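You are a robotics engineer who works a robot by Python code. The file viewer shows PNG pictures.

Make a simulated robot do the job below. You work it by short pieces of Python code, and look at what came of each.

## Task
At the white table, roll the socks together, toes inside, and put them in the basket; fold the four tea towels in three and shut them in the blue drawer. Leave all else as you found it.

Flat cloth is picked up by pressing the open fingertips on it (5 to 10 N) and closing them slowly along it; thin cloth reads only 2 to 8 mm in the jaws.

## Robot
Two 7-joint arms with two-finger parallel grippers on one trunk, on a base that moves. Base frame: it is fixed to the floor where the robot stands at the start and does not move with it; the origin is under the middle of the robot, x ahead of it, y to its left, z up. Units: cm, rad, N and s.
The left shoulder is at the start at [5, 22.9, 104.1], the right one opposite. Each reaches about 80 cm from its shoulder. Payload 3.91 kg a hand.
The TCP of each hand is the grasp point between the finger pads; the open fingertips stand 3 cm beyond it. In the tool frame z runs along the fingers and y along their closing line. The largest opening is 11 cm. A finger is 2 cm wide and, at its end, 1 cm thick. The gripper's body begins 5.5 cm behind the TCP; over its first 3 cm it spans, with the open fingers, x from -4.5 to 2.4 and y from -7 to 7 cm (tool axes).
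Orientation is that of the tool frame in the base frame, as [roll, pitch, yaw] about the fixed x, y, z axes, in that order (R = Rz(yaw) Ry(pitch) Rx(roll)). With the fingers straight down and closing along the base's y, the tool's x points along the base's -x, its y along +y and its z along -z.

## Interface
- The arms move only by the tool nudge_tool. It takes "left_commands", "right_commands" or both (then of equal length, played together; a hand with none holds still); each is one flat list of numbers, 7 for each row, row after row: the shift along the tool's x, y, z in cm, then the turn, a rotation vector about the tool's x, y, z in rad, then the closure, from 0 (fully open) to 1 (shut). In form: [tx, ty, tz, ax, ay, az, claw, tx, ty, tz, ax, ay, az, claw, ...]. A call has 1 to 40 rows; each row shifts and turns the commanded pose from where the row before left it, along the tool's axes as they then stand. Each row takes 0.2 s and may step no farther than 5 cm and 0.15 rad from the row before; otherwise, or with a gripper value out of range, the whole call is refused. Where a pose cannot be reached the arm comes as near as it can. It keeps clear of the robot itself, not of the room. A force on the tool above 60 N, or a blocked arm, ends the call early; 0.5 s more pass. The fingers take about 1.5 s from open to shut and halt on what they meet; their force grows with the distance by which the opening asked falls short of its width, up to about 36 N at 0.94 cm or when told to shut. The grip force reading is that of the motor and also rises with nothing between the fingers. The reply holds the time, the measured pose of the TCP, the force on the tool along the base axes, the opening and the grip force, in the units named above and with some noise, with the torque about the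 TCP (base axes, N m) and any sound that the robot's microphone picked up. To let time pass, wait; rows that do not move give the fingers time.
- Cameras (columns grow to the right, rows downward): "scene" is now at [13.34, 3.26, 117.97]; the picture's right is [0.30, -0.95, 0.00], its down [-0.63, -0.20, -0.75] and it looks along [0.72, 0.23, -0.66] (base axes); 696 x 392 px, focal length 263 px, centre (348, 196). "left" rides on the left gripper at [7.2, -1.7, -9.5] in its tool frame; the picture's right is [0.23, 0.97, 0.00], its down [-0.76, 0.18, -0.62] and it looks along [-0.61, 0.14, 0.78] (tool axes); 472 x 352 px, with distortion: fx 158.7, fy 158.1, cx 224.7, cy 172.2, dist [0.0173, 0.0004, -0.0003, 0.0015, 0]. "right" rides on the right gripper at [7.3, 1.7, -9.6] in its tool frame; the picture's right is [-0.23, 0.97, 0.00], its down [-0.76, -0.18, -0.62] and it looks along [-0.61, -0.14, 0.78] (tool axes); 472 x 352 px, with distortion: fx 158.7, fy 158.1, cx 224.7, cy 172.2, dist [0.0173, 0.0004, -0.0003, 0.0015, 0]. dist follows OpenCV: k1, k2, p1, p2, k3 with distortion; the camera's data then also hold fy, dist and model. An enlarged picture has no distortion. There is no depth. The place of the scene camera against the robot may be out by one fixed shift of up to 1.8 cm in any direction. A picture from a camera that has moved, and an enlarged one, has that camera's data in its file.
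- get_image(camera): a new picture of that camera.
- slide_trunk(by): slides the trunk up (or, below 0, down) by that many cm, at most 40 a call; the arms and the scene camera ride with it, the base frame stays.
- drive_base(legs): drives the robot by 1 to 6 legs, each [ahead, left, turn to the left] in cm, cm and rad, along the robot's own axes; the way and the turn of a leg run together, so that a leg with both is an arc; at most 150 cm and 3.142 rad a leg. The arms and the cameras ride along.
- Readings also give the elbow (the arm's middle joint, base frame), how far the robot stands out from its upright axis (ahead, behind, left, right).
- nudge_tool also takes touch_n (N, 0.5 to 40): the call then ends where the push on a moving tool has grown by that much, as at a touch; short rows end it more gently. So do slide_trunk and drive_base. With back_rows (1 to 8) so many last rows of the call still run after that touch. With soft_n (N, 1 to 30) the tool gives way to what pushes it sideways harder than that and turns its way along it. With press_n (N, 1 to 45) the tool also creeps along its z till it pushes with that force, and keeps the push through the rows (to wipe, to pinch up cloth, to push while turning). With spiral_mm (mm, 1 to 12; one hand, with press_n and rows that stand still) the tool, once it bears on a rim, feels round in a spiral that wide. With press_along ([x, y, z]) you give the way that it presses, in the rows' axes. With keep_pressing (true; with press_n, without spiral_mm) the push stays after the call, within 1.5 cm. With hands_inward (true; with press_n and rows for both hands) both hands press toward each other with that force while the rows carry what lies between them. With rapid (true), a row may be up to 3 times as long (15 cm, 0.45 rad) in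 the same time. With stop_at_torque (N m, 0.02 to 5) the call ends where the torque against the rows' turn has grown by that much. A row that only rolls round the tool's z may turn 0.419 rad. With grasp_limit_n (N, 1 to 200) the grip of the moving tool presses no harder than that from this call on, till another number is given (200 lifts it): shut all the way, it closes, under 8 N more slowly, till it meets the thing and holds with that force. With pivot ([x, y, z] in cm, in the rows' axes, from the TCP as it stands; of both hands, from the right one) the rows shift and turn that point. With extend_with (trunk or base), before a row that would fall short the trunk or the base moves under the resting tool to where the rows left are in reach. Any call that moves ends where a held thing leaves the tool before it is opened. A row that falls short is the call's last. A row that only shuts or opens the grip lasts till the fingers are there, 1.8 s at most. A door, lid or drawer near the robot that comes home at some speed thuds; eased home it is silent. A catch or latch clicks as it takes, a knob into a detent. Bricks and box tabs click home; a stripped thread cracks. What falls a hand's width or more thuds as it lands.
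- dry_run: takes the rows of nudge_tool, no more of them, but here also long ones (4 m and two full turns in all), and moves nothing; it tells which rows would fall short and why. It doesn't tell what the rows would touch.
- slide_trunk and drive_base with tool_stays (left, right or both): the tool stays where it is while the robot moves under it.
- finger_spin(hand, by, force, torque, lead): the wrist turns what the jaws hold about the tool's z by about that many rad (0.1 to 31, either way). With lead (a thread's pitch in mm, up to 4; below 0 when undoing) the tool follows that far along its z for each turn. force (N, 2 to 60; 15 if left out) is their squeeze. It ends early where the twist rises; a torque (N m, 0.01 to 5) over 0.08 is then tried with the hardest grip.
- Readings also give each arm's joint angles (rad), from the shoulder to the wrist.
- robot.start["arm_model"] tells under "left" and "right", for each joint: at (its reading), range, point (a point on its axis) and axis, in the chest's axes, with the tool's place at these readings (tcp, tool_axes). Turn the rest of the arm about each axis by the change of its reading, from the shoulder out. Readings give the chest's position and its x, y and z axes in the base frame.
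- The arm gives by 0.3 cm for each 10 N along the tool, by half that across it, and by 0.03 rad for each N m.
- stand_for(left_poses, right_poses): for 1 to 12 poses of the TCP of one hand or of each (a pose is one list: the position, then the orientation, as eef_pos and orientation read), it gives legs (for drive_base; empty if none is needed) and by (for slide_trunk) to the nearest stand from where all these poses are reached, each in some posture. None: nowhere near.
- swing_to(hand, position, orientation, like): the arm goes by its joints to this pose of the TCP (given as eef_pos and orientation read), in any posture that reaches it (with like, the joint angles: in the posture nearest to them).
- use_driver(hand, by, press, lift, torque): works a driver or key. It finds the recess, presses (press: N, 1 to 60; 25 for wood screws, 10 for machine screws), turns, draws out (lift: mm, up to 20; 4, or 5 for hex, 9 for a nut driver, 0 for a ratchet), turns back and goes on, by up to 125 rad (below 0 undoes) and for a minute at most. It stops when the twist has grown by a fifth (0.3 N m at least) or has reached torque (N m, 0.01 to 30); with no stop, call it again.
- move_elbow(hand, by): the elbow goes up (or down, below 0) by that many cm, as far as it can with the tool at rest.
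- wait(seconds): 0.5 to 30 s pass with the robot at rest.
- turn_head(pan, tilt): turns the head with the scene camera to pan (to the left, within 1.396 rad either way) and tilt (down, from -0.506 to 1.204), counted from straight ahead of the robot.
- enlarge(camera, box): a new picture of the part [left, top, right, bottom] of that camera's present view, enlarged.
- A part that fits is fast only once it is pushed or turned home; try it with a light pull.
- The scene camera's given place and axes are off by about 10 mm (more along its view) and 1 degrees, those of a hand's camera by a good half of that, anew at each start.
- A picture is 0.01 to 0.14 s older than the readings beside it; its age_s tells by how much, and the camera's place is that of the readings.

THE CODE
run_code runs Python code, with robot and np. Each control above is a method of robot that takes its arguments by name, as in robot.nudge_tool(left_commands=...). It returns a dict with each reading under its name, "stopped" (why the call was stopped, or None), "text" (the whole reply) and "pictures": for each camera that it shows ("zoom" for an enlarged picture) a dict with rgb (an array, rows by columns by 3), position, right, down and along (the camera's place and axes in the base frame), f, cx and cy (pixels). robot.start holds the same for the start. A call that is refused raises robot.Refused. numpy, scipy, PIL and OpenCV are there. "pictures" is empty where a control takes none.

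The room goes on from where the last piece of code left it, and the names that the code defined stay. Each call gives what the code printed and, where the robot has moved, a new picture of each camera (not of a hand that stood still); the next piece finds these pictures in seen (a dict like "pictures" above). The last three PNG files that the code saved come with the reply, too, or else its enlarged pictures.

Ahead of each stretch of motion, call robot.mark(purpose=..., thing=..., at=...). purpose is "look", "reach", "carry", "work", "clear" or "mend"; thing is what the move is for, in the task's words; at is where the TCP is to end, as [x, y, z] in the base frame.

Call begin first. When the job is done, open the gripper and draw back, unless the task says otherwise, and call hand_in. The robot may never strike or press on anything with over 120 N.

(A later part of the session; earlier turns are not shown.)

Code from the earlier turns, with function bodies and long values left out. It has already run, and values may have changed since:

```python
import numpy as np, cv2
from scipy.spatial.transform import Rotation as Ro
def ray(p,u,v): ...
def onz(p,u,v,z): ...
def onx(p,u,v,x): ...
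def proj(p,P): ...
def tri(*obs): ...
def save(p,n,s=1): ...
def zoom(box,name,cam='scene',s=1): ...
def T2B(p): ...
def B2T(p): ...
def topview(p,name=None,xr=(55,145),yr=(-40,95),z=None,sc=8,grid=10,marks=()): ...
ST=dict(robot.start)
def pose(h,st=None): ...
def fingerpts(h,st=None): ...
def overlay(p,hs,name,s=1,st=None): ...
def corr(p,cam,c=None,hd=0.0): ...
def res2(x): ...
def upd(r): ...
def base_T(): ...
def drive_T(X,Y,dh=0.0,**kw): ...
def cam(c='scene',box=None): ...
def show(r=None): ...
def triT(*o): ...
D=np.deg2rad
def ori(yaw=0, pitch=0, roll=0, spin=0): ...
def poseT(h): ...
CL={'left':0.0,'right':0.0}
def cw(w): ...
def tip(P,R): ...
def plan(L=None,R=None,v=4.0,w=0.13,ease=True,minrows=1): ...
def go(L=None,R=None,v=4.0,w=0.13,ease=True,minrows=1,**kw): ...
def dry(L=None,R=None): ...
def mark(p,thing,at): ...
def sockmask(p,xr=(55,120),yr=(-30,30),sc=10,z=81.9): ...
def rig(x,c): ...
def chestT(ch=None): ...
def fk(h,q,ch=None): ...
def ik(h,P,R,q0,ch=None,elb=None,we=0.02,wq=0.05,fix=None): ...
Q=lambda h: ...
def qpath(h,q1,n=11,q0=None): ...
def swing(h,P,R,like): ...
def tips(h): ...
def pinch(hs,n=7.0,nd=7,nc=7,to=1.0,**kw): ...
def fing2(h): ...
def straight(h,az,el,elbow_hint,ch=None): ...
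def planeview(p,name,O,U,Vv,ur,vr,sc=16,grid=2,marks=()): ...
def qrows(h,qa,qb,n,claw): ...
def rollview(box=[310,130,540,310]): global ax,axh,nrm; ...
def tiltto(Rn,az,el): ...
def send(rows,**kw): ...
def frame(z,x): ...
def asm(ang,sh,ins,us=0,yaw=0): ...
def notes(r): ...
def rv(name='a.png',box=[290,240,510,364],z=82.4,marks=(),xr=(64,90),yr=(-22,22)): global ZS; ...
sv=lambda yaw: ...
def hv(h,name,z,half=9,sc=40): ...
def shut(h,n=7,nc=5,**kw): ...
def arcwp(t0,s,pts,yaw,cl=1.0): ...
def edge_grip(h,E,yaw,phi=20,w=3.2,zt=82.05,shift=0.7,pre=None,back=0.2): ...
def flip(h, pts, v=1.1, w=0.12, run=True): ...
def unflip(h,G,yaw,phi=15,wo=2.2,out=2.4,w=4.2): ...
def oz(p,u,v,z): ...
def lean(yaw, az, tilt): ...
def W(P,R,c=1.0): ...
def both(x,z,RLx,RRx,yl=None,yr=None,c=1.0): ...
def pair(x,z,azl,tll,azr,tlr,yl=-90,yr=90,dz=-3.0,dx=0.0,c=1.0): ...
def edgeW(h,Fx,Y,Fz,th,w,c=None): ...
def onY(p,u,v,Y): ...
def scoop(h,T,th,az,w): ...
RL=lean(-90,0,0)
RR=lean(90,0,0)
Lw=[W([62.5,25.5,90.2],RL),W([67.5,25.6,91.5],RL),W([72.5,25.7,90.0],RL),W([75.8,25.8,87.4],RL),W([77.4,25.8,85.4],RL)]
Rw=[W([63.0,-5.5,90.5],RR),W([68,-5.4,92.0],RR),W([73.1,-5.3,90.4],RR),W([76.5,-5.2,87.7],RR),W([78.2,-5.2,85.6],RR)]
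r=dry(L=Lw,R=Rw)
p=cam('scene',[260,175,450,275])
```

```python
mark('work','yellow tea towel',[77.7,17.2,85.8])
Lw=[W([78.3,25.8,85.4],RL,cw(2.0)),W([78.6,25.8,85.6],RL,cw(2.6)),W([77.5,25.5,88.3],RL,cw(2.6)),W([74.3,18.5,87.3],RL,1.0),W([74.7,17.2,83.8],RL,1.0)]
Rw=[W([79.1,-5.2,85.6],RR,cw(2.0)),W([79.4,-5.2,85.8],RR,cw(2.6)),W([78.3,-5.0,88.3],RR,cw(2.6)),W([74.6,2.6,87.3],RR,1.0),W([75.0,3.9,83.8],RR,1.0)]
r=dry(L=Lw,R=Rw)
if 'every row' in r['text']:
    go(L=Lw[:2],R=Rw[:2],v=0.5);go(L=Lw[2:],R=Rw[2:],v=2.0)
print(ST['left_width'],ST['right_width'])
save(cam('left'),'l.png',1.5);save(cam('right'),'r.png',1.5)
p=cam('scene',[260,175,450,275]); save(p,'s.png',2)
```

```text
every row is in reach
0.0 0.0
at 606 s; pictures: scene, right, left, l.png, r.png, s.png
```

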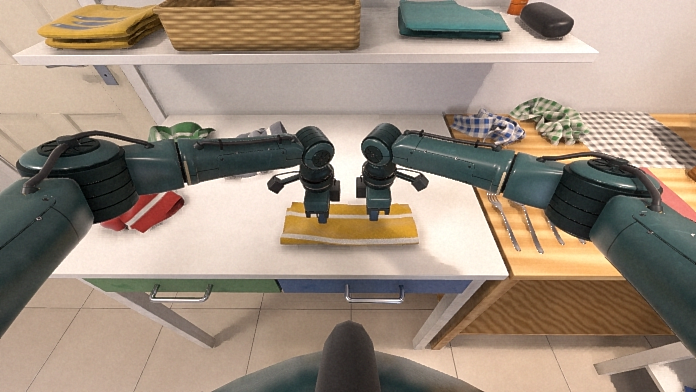

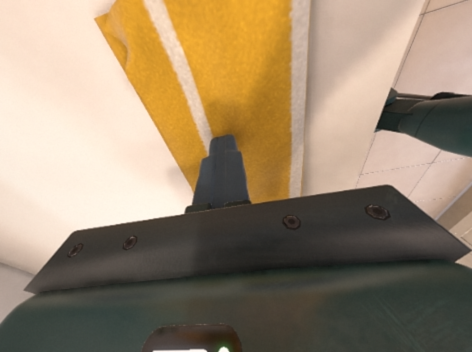

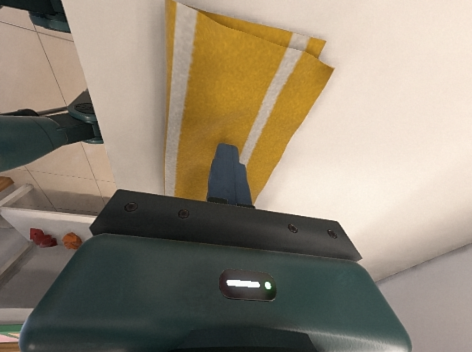

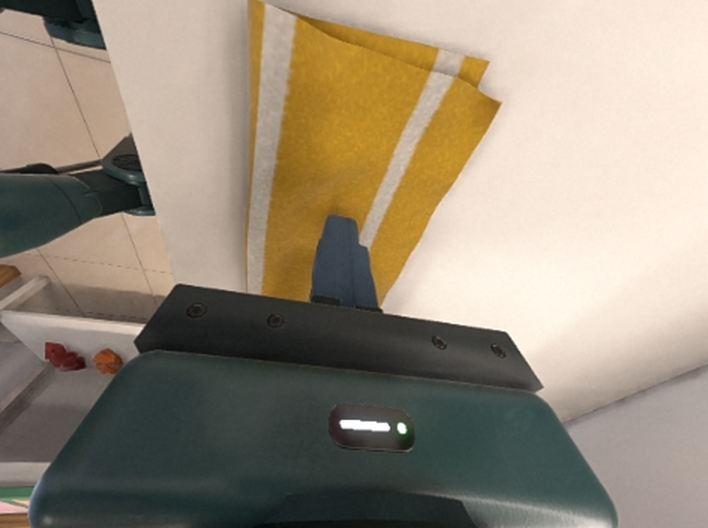

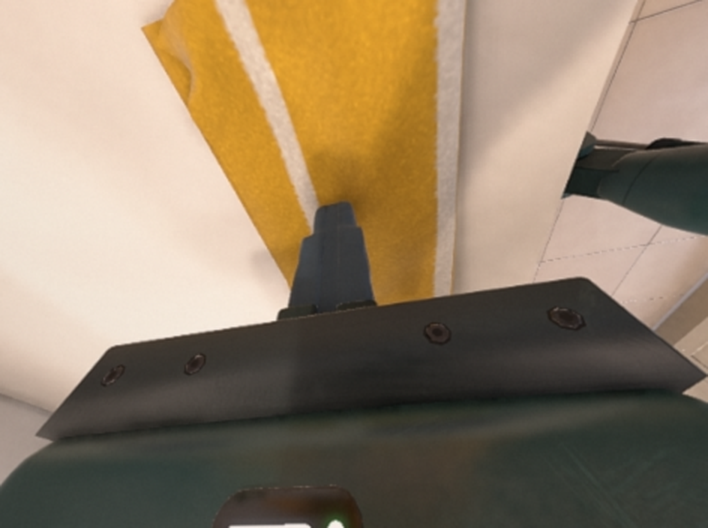

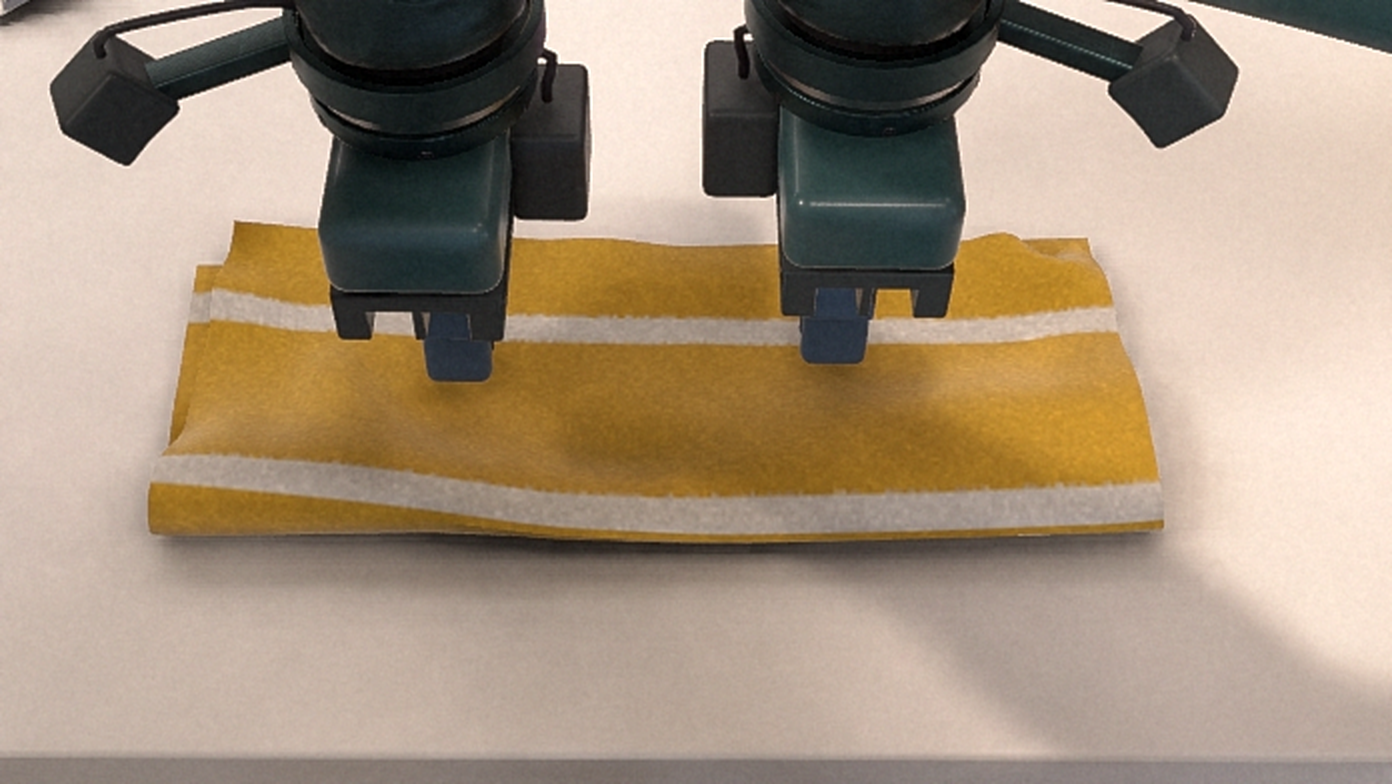

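```python
print({k:v for k,v in ST.items() if 'out' in k or 'stand' in k})
ph=cam('scene',[335,275,415,315]);save(ph,'s.png',1.5)
def hR(th,ph_): return Ro.from_euler('y',-D(th)).as_matrix()@Ro.from_euler('x',D(ph_)).as_matrix()@ori(90)
def hW(X,th,ph_,c,back=0,Y=4.0):
    R=hR(th,ph_);return W(np.array([X,Y,74.4])+(1.7-back)*R[:,2],R,c)
for th0,th1,f in[(32,32,25),(32,32,0),(32,5,20),(32,0,0)]:
    print(th0,th1,f,hR(th0,f)[:,2])
    dry(R=[W([70,3,91],RR,1),hW(58.7,th0,f,.7,back=7),hW(58.7,th0,f,.7),hW(48.7,(th0+th1)/2,f,1),hW(40.7,th1,f,1)])
```

```text
{'stands out': [57.0, 30.0, 37.0, 36.0], "left joints allow a turn about the tool's z of": [2.443, -4.363], "right joints allow a turn about the tool's z of": [3.665, -2.443], 'right hand out of reach, approached as far as the arm can': "row 11 (row 11: the arm would meet the robot's body; short by 0.0 cm and 0.175 rad)"}
32 32 25 [ 0.48  0.42 -0.77]
right hand would fall short: row 14, 15 (row 14: the arm would meet the robot's body; short by 3.0 cm and 0.0 rad; no clear posture reaches the last pose from here; it does with the base -7.1 cm ahead and 7.1 to the left; with extend_with the robot looks for a place from which the rows are in reach)
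32 32 0 [ 0.53  0.   -0.85]
right hand would fall short: row 13, 14 (row 13: the arm would meet the robot's body; short by 3.7 cm and 0.0 rad; no clear posture reaches the last pose from here; it does with the base -10.0 cm ahead and 0.0 to the left; with extend_with the robot looks for a place from which the rows are in reach)
32 5 20 [ 0.5   0.34 -0.8 ]
right hand would fall short: row 15 (row 15: the arm would meet the robot's body; short by 0.9 cm and 0.035 rad; no clear posture reaches the last pose from here; it does with the base -7.1 cm ahead and 7.1 to the left; with extend_with the robot looks for a place from which the rows are in reach)
32 0 0 [ 0.53  0.   -0.85]
right hand would fall short: row 15 (row 15: the arm would meet the robot's body; short by 0.9 cm and 0.035 rad; the last pose is in reach with the trunk moved by -10.0 cm; with extend_with the robot looks for a place from which the rows are in reach)
at 606 s; pictures: scene, s.png
```

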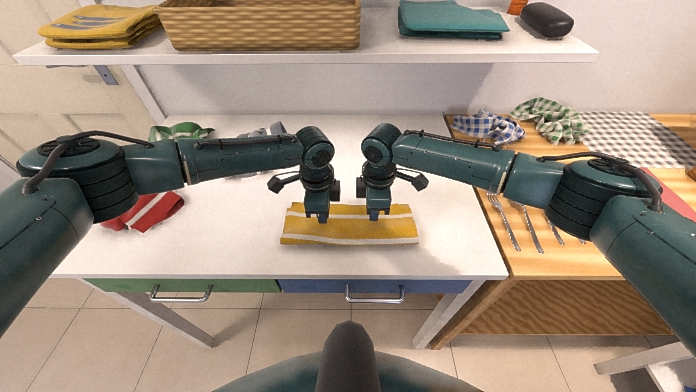

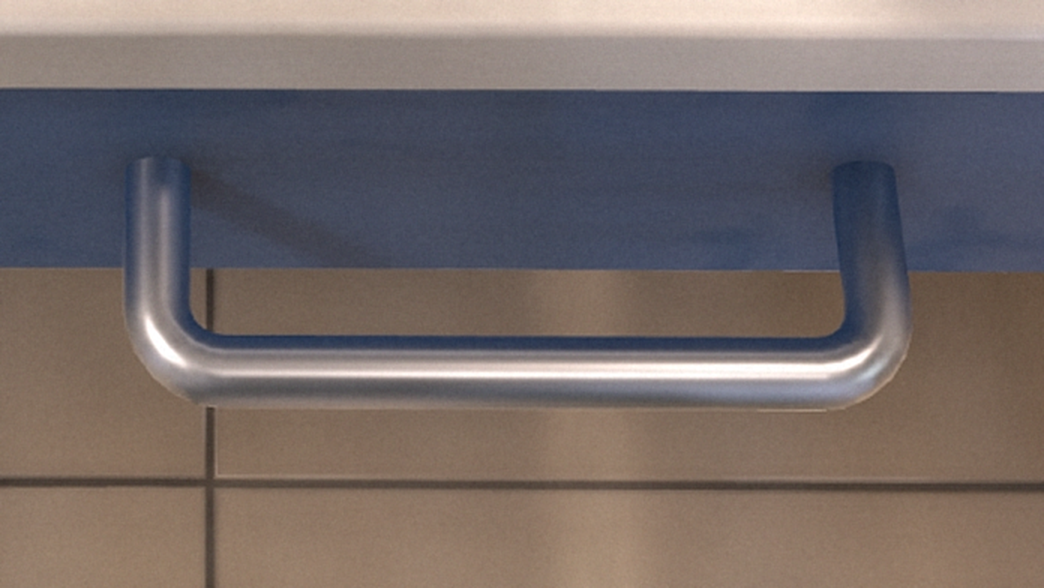

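```python
mark('reach','blue drawer',[54,4,83])
go(L=[W([74,18,88],RL,1),W([75,24,93],ori(-45),cw(3))],R=[W([74.5,3.5,88],RR,1),W([67,3,90.5],hR(12,0),cw(2))],v=3.5)
drive_T(20.0,9.0)
Rw=[hW(58.3,30,0,cw(3.4),back=9,Y=3.8),hW(58.3,30,0,cw(3.4),back=5.5,Y=3.8)]
Rw=[W([58,3.8,88],hR(25,0),cw(3.4))]+Rw
Lw=[W([74.5,24,92],ori(-30),cw(4)),W([74,23.5,91],ori(-15),cw(5.3)),W([73.7,23,90],ori(0),cw(5.3))]
r=dry(L=Lw,R=Rw)
if 'every row' in r['text']: go(L=Lw,R=Rw,v=3.5)
show()
pr=cam('right');save(pr,'r.png',2);ps=cam('scene',[280,240,460,340]);save(ps,'s.png',1.5)
```

```text
every row is in reach
left T [73.73 23.06 92.97] z [ 0. -0. -1.] x [-1.  0. -0.] w 5.14 g 0.1 F [ 0.07 -0.12 -0.2 ] 
   q [ 1.42  0.47 -1.64  1.34  1.47 -1.41  0.87] elb [ 53.11  44.48 116.89]
right T [54.93  3.82 80.26] z [ 0.5  -0.   -0.87] x [ 0. -1.  0.] w 3.38 g 0.0 F [0.38 0.73 1.3 ] 
   q [ 1.02  0.42 -1.92  2.    0.34 -1.45  0.29] elb [ 49.59 -24.64 105.5 ]
t 611.1 base (array([19.9,  9. ]), 0.00036955123715384786) chest 121.29
at 611 s; pictures: scene, right, left, r.png, s.png
```

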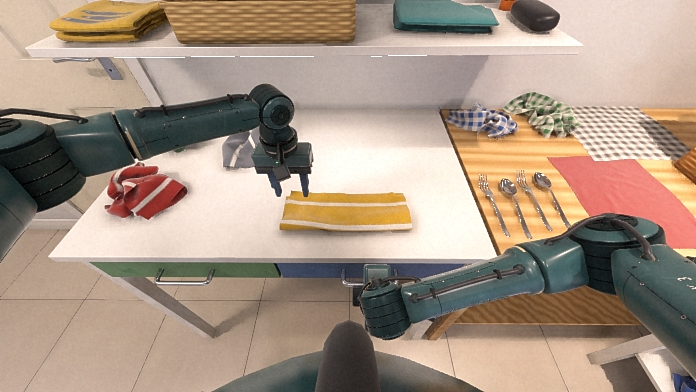

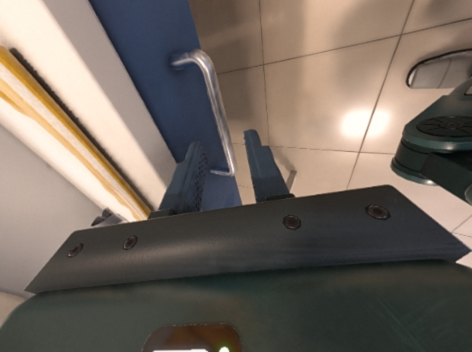

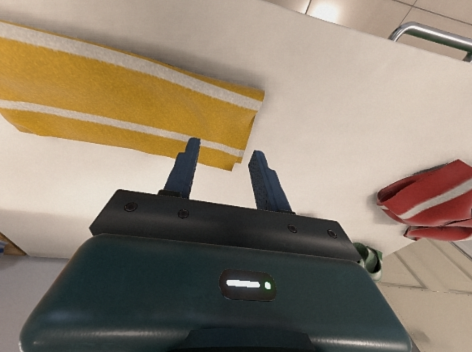

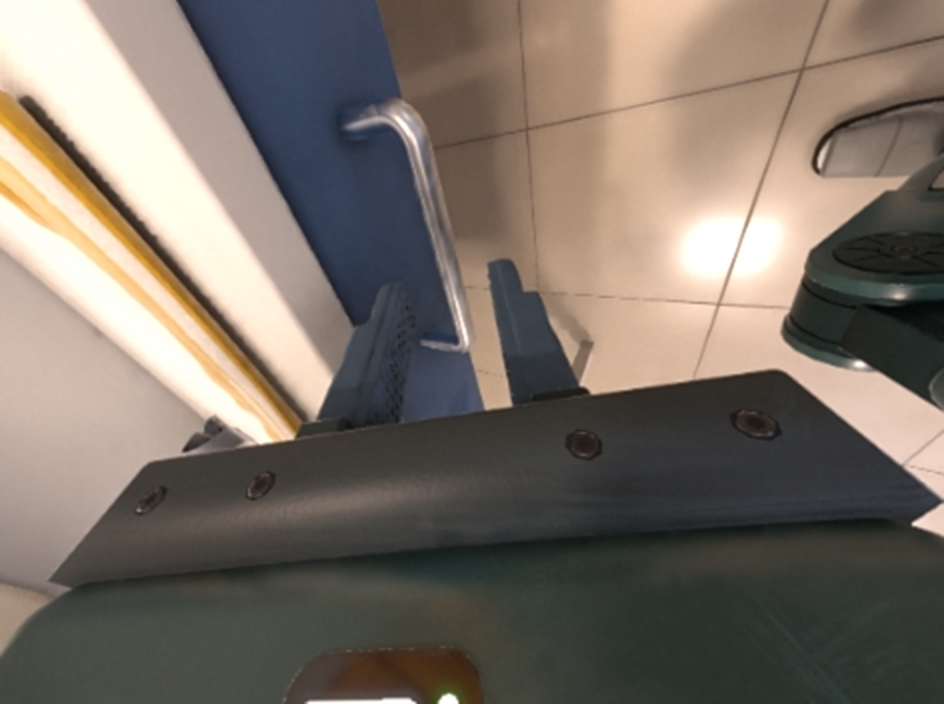

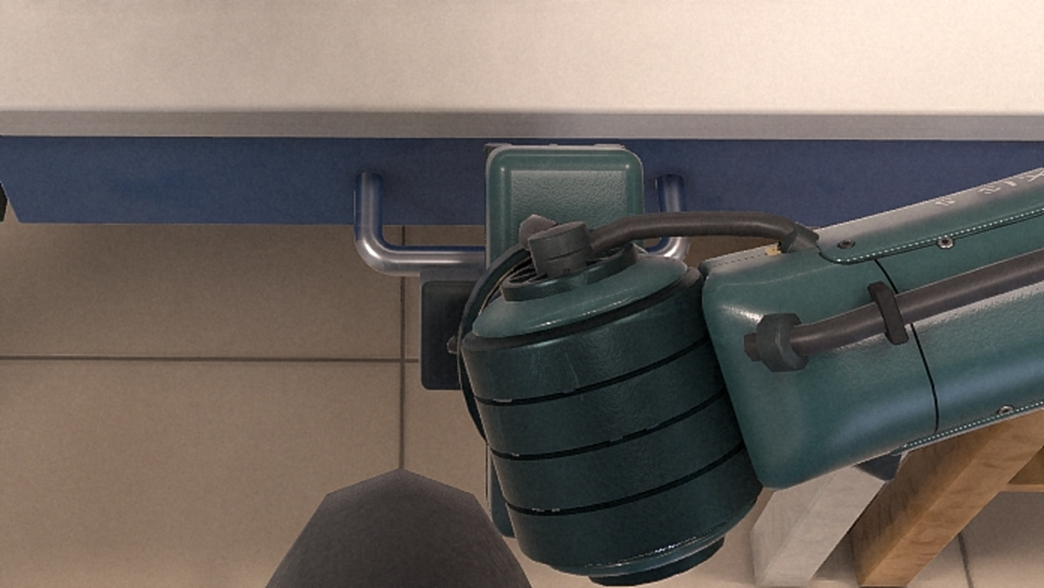

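```python
print('R post base',triT((pr,352/2,122/2),(ps,668/1.5,183/1.5)))
print('L post base',triT((pr,423/2,343/2),(ps,368/1.5,180/1.5)))
print('R post @Y', onY(pr,352/2,122/2,-2.7),'corner R',onY(pr,408/2,118/2,-2.4),'corner L',onY(pr,466/2,345/2,10.0))
for (u,v) in [(430,200),(450,275)]:
    for z in (74.0,74.4,74.8): print(u,v,oz(pr,u/2,v/2,z))
print(tips('right'),fing2('right'))
```

```text
R post base (array([63.88, -2.4 , 71.95]), array([0.4, 0.4]))
L post base (array([63.06, 11.15, 73.6 ]), array([0.07, 0.07]))
R post @Y [95.26 -2.7  40.16] corner R [57.94 -2.4  75.37] corner L [58.85 10.   74.18]
430 200 [58.9  0.9 74. ]
430 200 [58.6  0.8 74.4]
430 200 [58.3  0.7 74.8]
450 275 [58.8  5.  74. ]
450 275 [58.5  4.8 74.4]
450 275 [58.3  4.5 74.8]
[56.43  3.82 77.66] [array([58.24,  3.82, 78.7 ]), array([54.61,  3.81, 76.62])]
at 611 s; pictures: none, as the robot has not moved
```

```python
mark('reach','blue drawer',[57.9,3.8,75.5])
go(R=[hW(58.5,30,0,cw(3.0),back=2.5,Y=3.8),hW(58.5,30,0,cw(2.6),Y=3.8)],v=1.2,touch_n=8)
print(tips('right'),B2T(ST['right_ft_force']),ST['right_width'])
Rw=[hW(57.8,30,0,cw(1.6),Y=3.8),hW(52,24,0,cw(1.6),Y=3.8),hW(45,8,0,cw(1.6),Y=3.8),hW(37.8,-4,0,cw(1.6),Y=3.8)]
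r=dry(R=Rw)
if 'every row' in r['text'] and np.linalg.norm(ST['right_ft_force'])<5:
    mark('work','blue drawer',[37.9,3.8,75.7])
    r=go(R=Rw,v=1.0,touch_n=25);print(r['stopped'])
show()
ps=cam('scene',[200,200,520,380]);save(ps,'s.png',2)
```

```text
[59.31  3.79 72.91] [0.06 0.7  1.1 ] 2.5
right hand would fall short: row 6 (row 6: the arm would meet the robot's body; short by 1.2 cm and 0.035 rad; the last pose is in reach with the trunk moved by -10.0 cm; with extend_with the robot looks for a place from which the rows are in reach)
left T [73.73 23.07 92.97] z [ 0. -0. -1.] x [-1.    0.01 -0.  ] w 5.14 g 0.2 F [-0.02 -0.1  -0.2 ] 
   q [ 1.42  0.47 -1.64  1.34  1.47 -1.41  0.87] elb [ 53.11  44.48 116.89]
right T [57.81  3.79 75.51] z [ 0.5  -0.   -0.87] x [ 0. -1.  0.] w 2.5 g 0.2 F [0.06 0.7  1.1 ] 
   q [ 0.97  0.39 -1.93  1.79  0.31 -1.29  0.26] elb [ 49.09 -23.68 104.1 ]
t 614.0 base (array([19.9,  9. ]), 0.00036955123715384786) chest 121.29
at 614 s; pictures: scene, right, s.png
```

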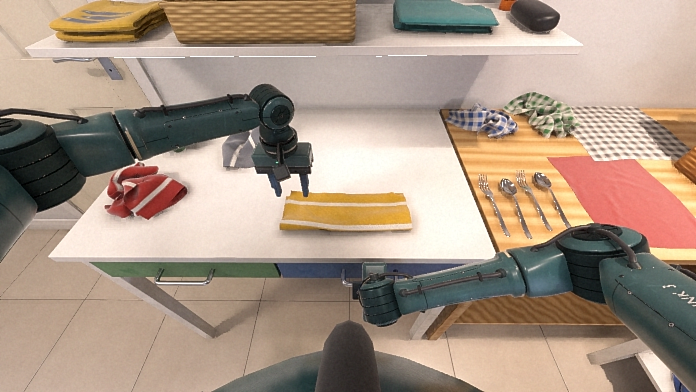

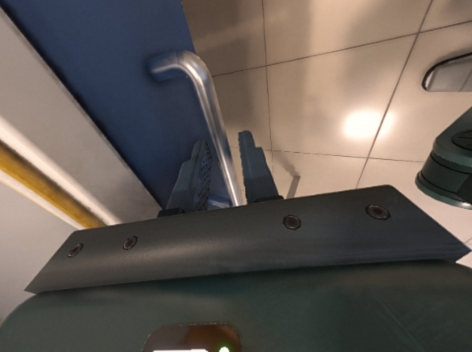

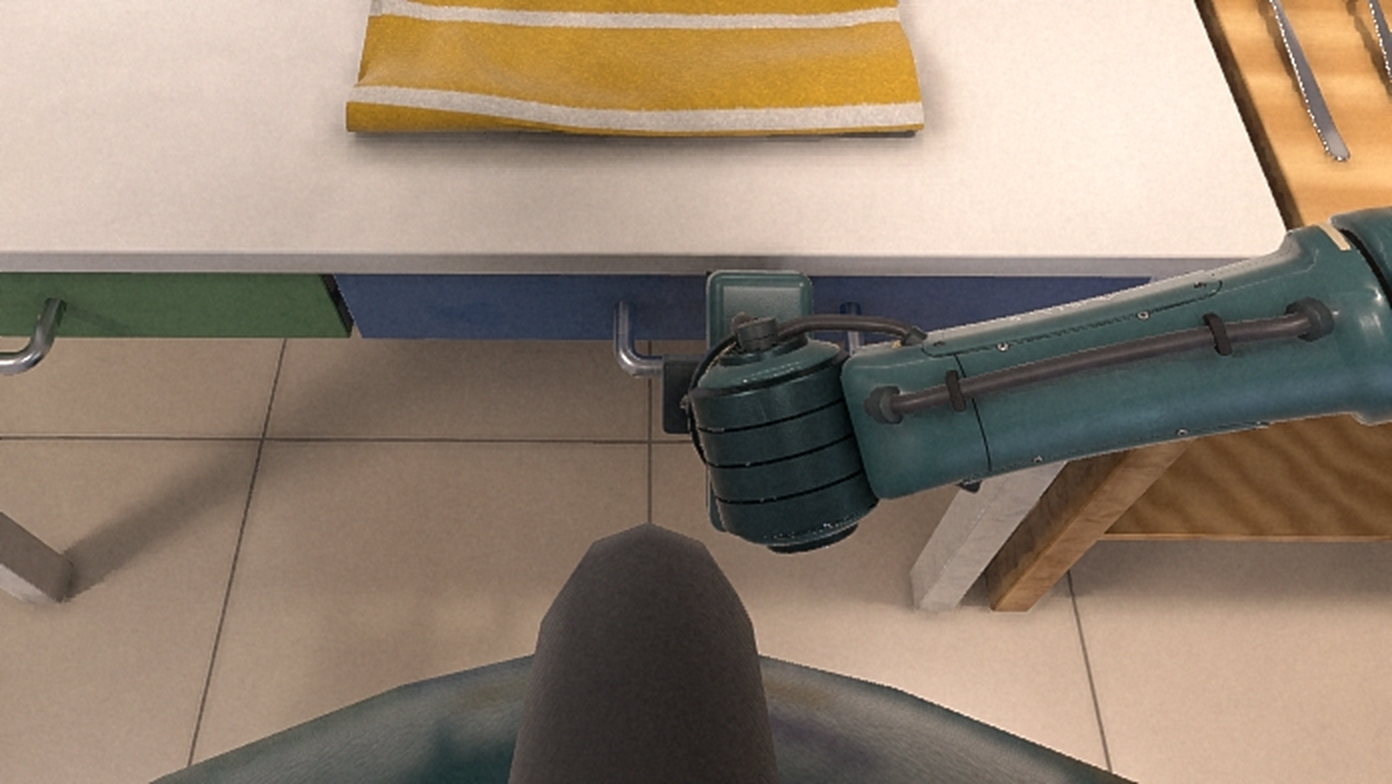

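```python
Rw=[hW(57.8,30,0,cw(1.6),Y=3.8),hW(52,24,0,cw(1.6),Y=3.8),hW(45,10,0,cw(1.6),Y=3.8),hW(39.2,1,0,cw(1.6),Y=3.8)]
r=dry(R=Rw)
if 'every row' in r['text']:
    mark('work','blue drawer',[39.2,3.8,75.7])
    r=go(R=Rw,v=1.0,touch_n=25);print(r['stopped'])
show()
ps=cam('scene',[200,200,520,380]);save(ps,'s.png',2)
```

```text
every row is in reach
None
left T [73.74 23.07 92.96] z [ 0. -0. -1.] x [-1.    0.01 -0.  ] w 5.14 g 0.0 F [ 0.07 -0.12 -0.3 ] 
   q [ 1.42  0.47 -1.64  1.33  1.47 -1.41  0.87] elb [ 53.11  44.48 116.89]
right T [39.22  3.82 75.69] z [ 0.02  0.   -1.  ] x [-0. -1. -0.] w 1.58 g 0.7 F [2.64 0.31 1.1 ] 
   q [ 0.84  0.41 -1.94  2.06  0.63 -1.41  0.31] elb [ 46.35 -24.5  101.29]
t 621.8 base (array([19.9,  9. ]), 0.00036955123715384786) chest 121.32
at 622 s; pictures: scene, right, s.png
```

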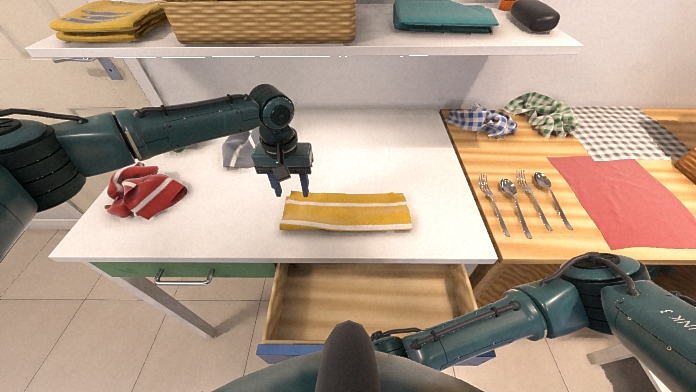

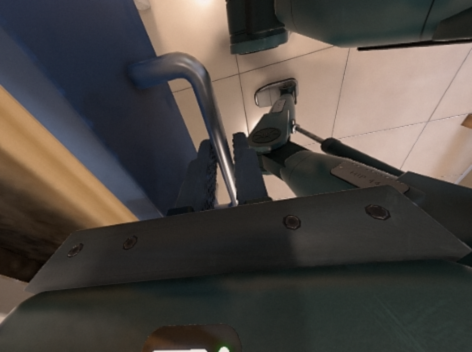

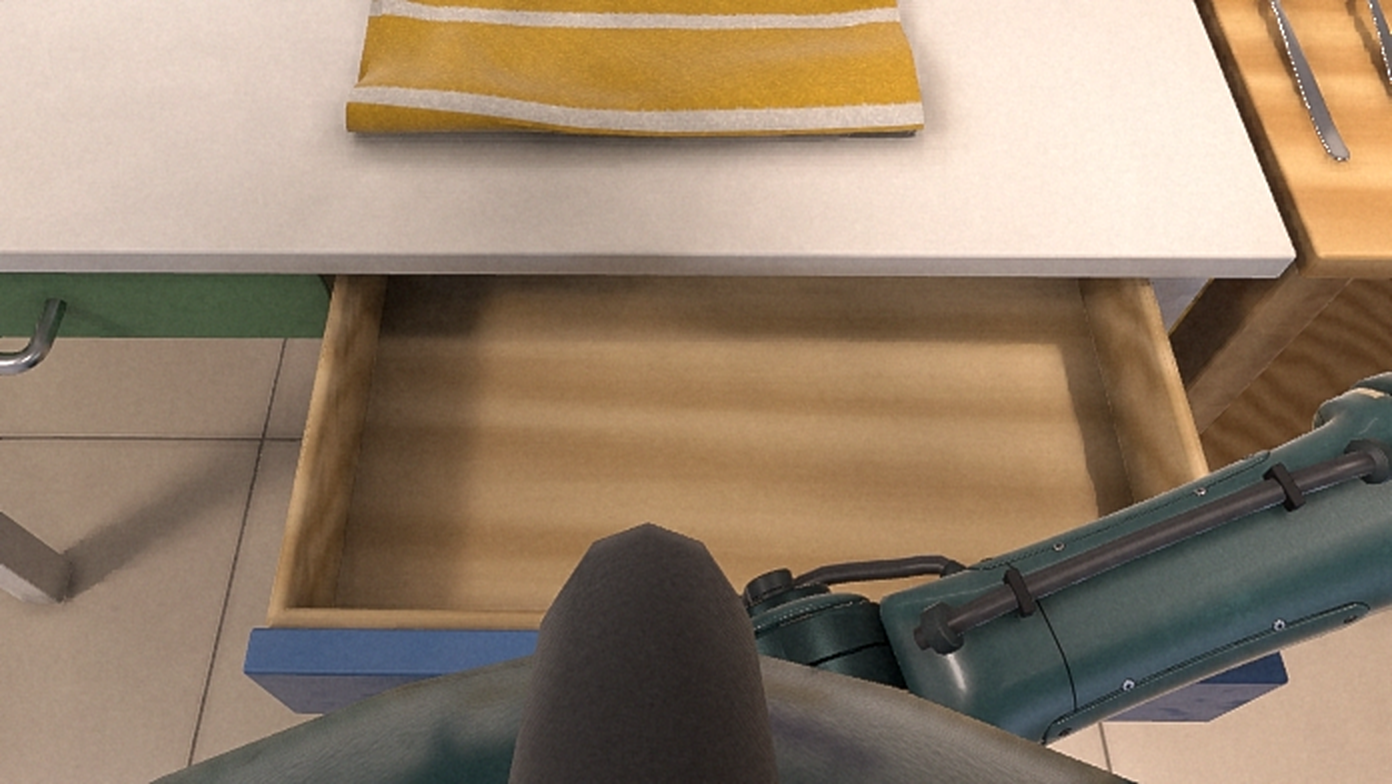

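```python
for z in (78.0,78.7,79.5):
    print(z,'inner top FL',oz(ps,286/2,608/2,z),'L far',oz(ps,347/2,280/2,z),'R',oz(ps,1147/2,282/2,z),'panel',oz(ps,252/2,629/2,z),oz(ps,245/2,671/2,z),oz(ps,1288/2,682/2,z))
for z in (70,71,72):
    print(z,'floor L',oz(ps,386/2,280/2,z),oz(ps,338/2,600/2,z),'R',oz(ps,1080/2,282/2,z),oz(ps,1130/2,490/2,z))
p=cam('scene',[260,175,440,250]);topview(p,'t.png',xr=(62,86),yr=(-10,30),z=82.4,sc=28,grid=2)
hv('left','l.png',82.4,half=10,sc=30)
```

```text
78.0 inner top FL [46.3 26.  78. ] L far [62.4 26.2 78. ] R [ 62.4 -17.2  78. ] panel [45.4 27.4 78. ] [43.8 27.3 78. ] [ 43.7 -18.   78. ]
78.7 inner top FL [46.1 25.8 78.7] L far [62.  26.  78.7] R [ 62.1 -16.9  78.7] panel [45.3 27.2 78.7] [43.7 27.1 78.7] [ 43.6 -17.7  78.7]
79.5 inner top FL [46.  25.6 79.5] L far [61.6 25.7 79.5] R [ 61.7 -16.5  79.5] panel [45.1 26.9 79.5] [43.5 26.8 79.5] [ 43.4 -17.3  79.5]
70 floor L [66.4 26.1 70. ] [48.5 25.8 70. ] R [ 66.5 -16.8  70. ] [ 54.2 -16.5  70. ]
71 floor L [65.9 25.8 71. ] [48.3 25.5 71. ] R [ 66.  -16.4  71. ] [ 53.9 -16.1  71. ]
72 floor L [65.4 25.6 72. ] [48.  25.3 72. ] R [ 65.5 -16.   72. ] [ 53.5 -15.7  72. ]
at 622 s; pictures: t.png, l.png
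```

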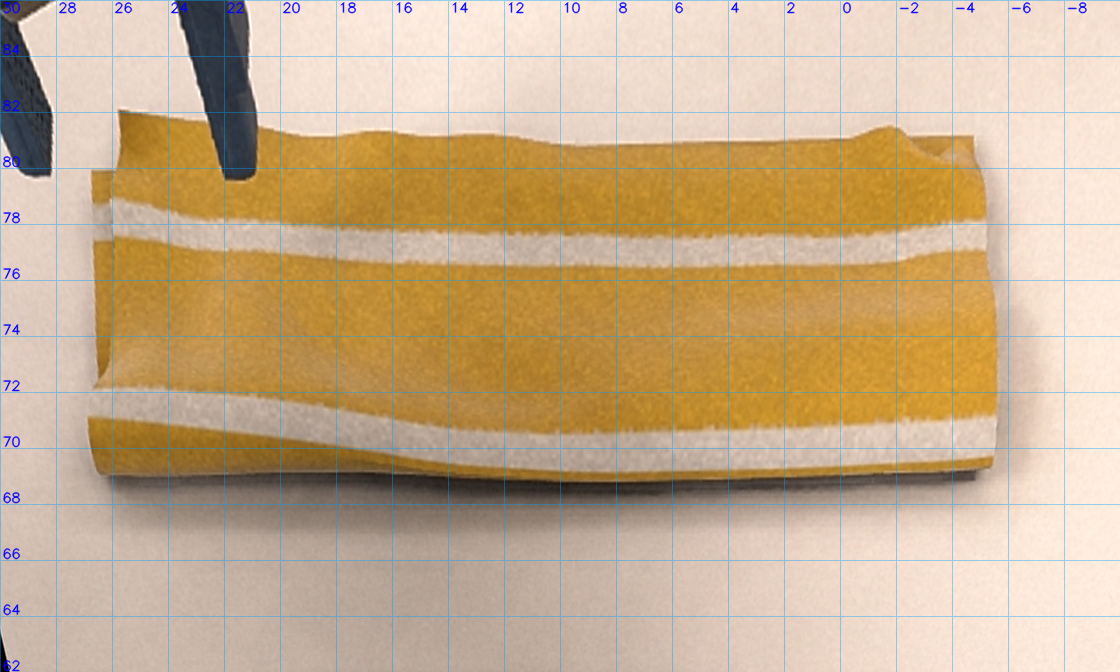

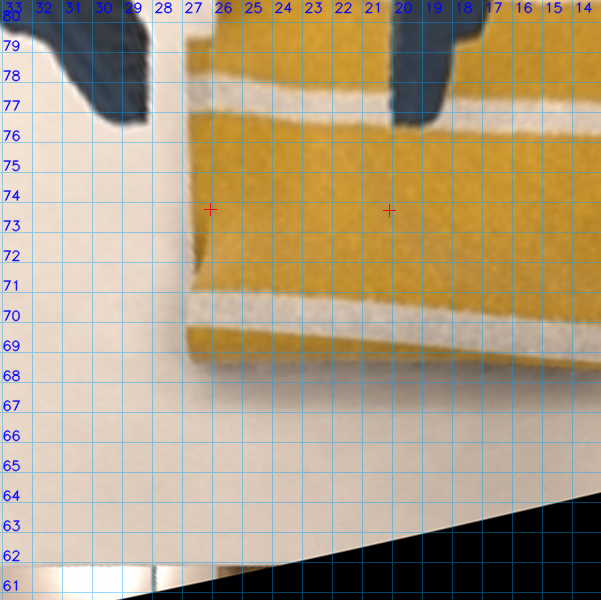

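```python
R0v=ori(0)
mark('clear','blue drawer',[40,3.8,86])
R1=hR(1,0)
Rw=[W([39.6,3.8,72.9],R1,cw(2.2)),W([39.8,3.8,79],R1,cw(2.6)),W([42,3,86],ori(85),cw(3)),W([58,-1,91],ori(45),cw(4.4)),W([73.5,-2.2,89],R0v,cw(4.4)),W([74.6,-2.2,84.6],R0v,cw(4.4))]
Lp=W(tips('left'),R0v,cw(4.4))
Lw=[Lp,Lp,Lp,Lp,W([74.2,23,89],R0v,cw(4.4)),W([74.3,23,84.6],R0v,cw(4.4))]
r=dry(L=Lw,R=Rw)
if 'every row' in r['text']:
    go(R=Rw[:2],v=2.0)
    mark('reach','yellow tea towel',[74.6,-2.2,87.6])
    go(L=Lw[2:],R=Rw[2:],v=4.0)
hv('left','l.png',82.5,half=8,sc=35);hv('right','r.png',82.5,half=8,sc=35)
```

```text
every row is in reach
at 627 s; pictures: scene, right, left, l.png, r.png
```

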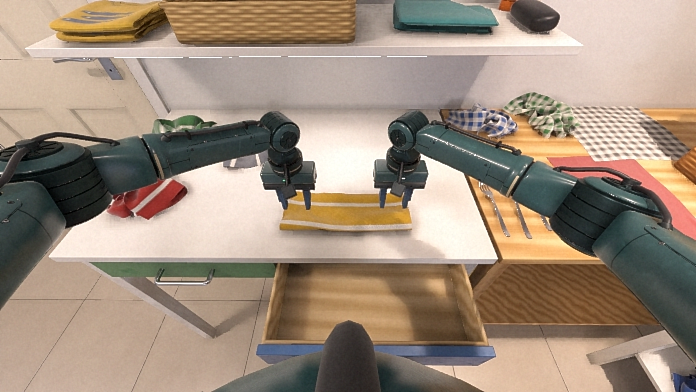

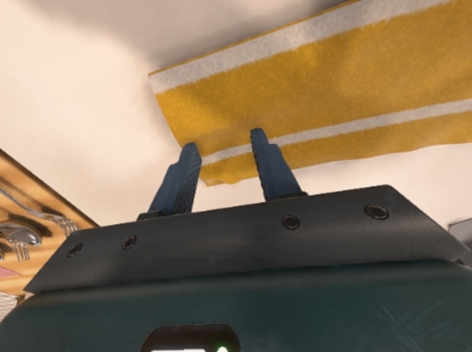

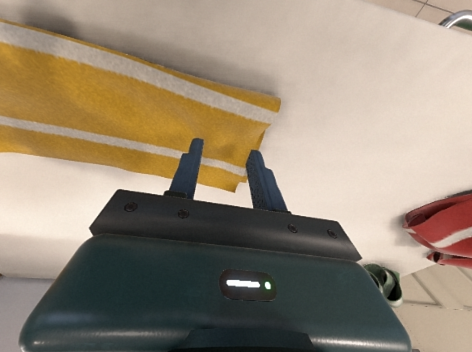

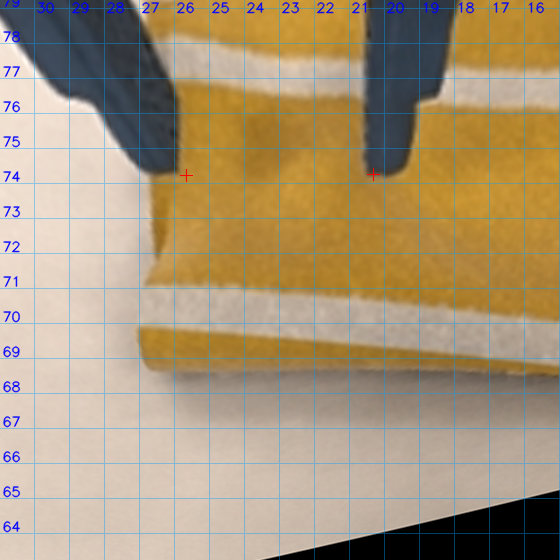

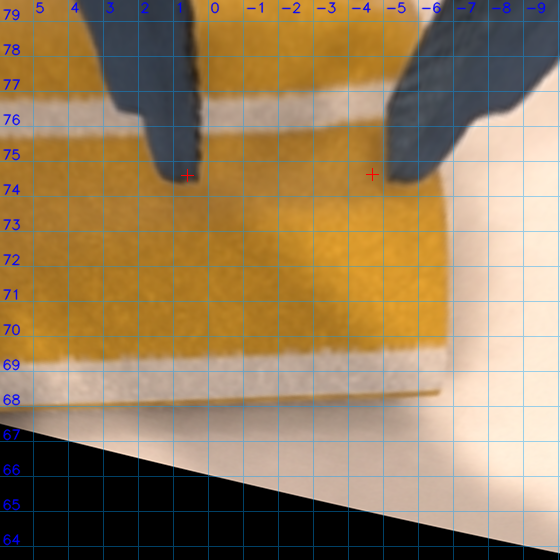

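```python
def pinch2(sh,n=8.0,nc=8,to=1.0):
    # sh: {hand: T-frame shift during the closing}
    hs=list(sh);R=poseT(hs[0])[1];pa=[float(z) for z in R.T@np.array([0,0,-1.])]
    rows={}
    for h in hs:
        d=poseT(h)[1].T@np.array(sh[h],float)/nc
        cs=list(np.linspace(CL[h],to,nc+1)[1:])
        rows[h]=np.array([np.r_[d,0,0,0,c] for c in cs]+[[0,0,0,0,0,0,to]],float)
    r=send(rows,press_n=n,press_along=pa)
    for h in hs: print('shut',h,tips(h),B2T(ST[h+'_ft_force']),ST[h+'_width'],ST[h+'_grasp_force'])
    return r
go(L=[W([74.3,22.7,83.3],R0v,cw(4.4))],R=[W([74.5,-2.6,83.3],R0v,cw(4.4))],v=1.0)
pinch(['left','right'],n=8,nd=6,nc=0)
r=pinch2({'left':[0,-2.2,0],'right':[0,2.2,0]})
print(r['stopped'])
save(cam('left'),'l.png',1.5);save(cam('right'),'r.png',1.5);save(cam('scene',[260,160,440,250]),'s.png',2)
```

```text
down left [74.35 22.63 82.16] [-1.58  0.27  9.1 ]
down right [74.51 -2.67 82.34] [0.31 0.03 4.  ]
shut left [74.38 20.56 82.17] [-1.08  2.41  9.3 ] 0.24 35.7
shut right [74.53 -0.54 82.29] [ 1.4  -1.05  6.5 ] 0.24 31.3
None
at 632 s; pictures: scene, right, left, l.png, r.png, s.png
```

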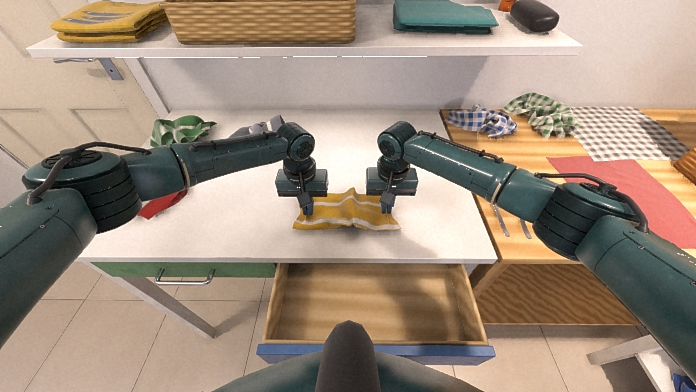

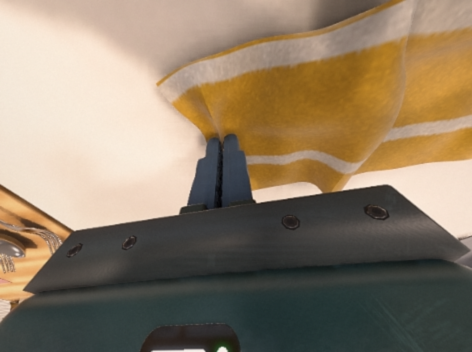

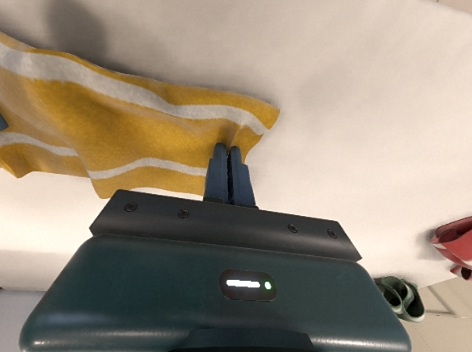

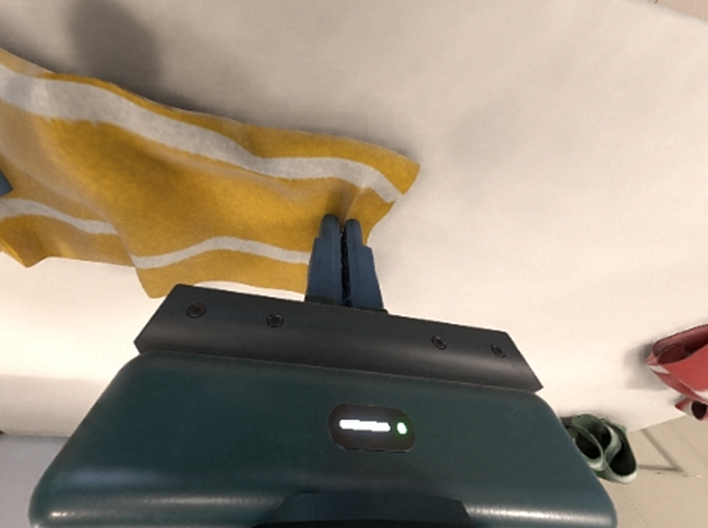

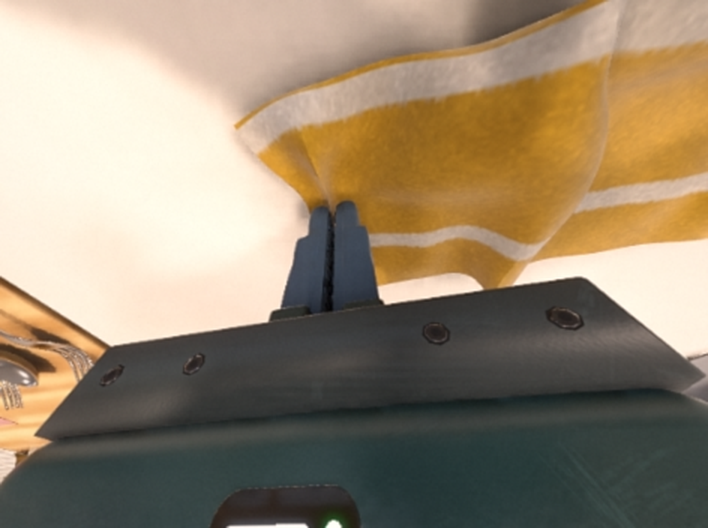

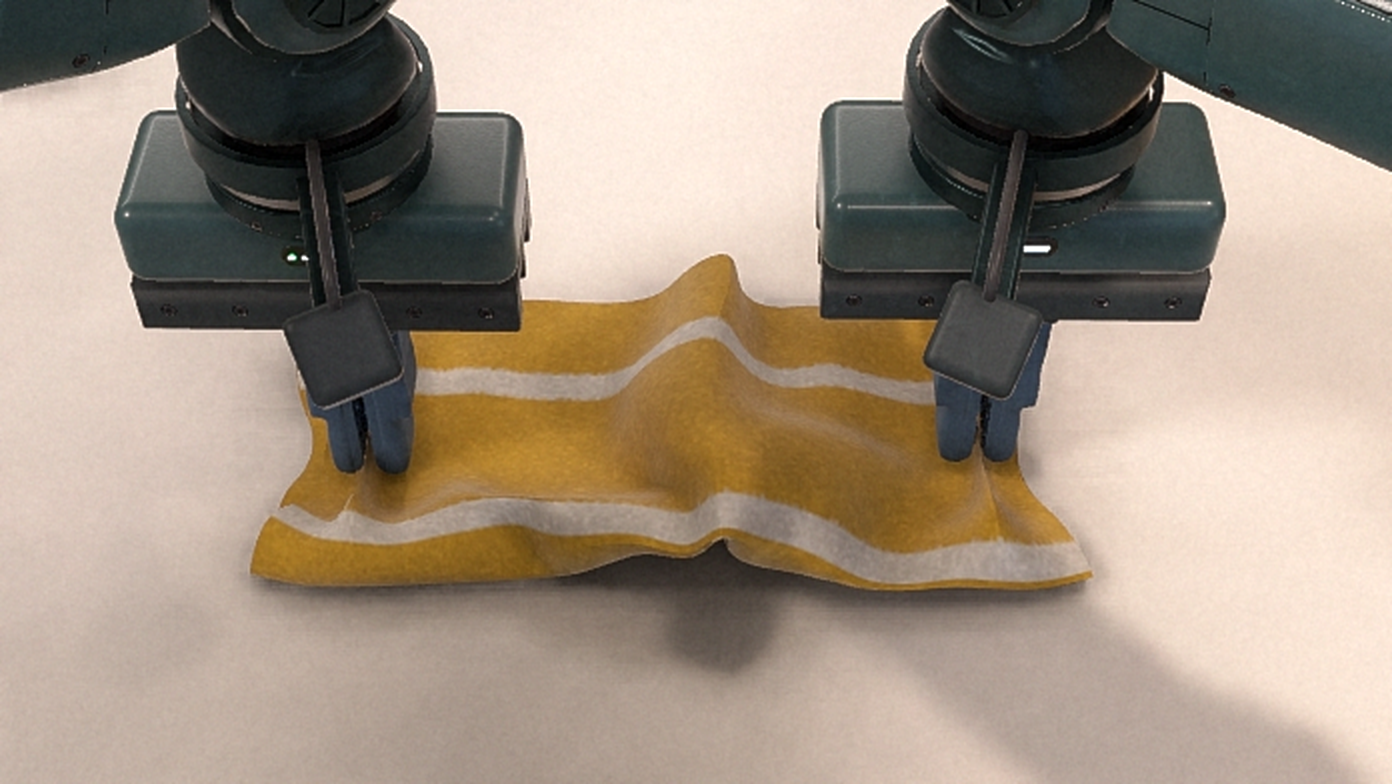

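```python
mark('carry','yellow tea towel',[53.7,16.5,77])
go(L=[W([74.3,21.6,83.6],R0v),W([74.3,22.3,87],R0v)],R=[W([74.5,-1.6,83.6],R0v),W([74.5,-2.3,87],R0v)],v=1.0)
print(ST['left_width'],ST['right_width'],B2T(ST['left_ft_force']),B2T(ST['right_ft_force']))
save(cam('left'),'l.png',1.5);save(cam('right'),'r.png',1.5);save(cam('scene',[260,160,440,250]),'s.png',2)
```

```text
0.24 0.24 [-0.22 -4.47 -0.6 ] [0.29 4.76 1.  ]
at 634 s; pictures: scene, right, left, l.png, r.png, s.png
```

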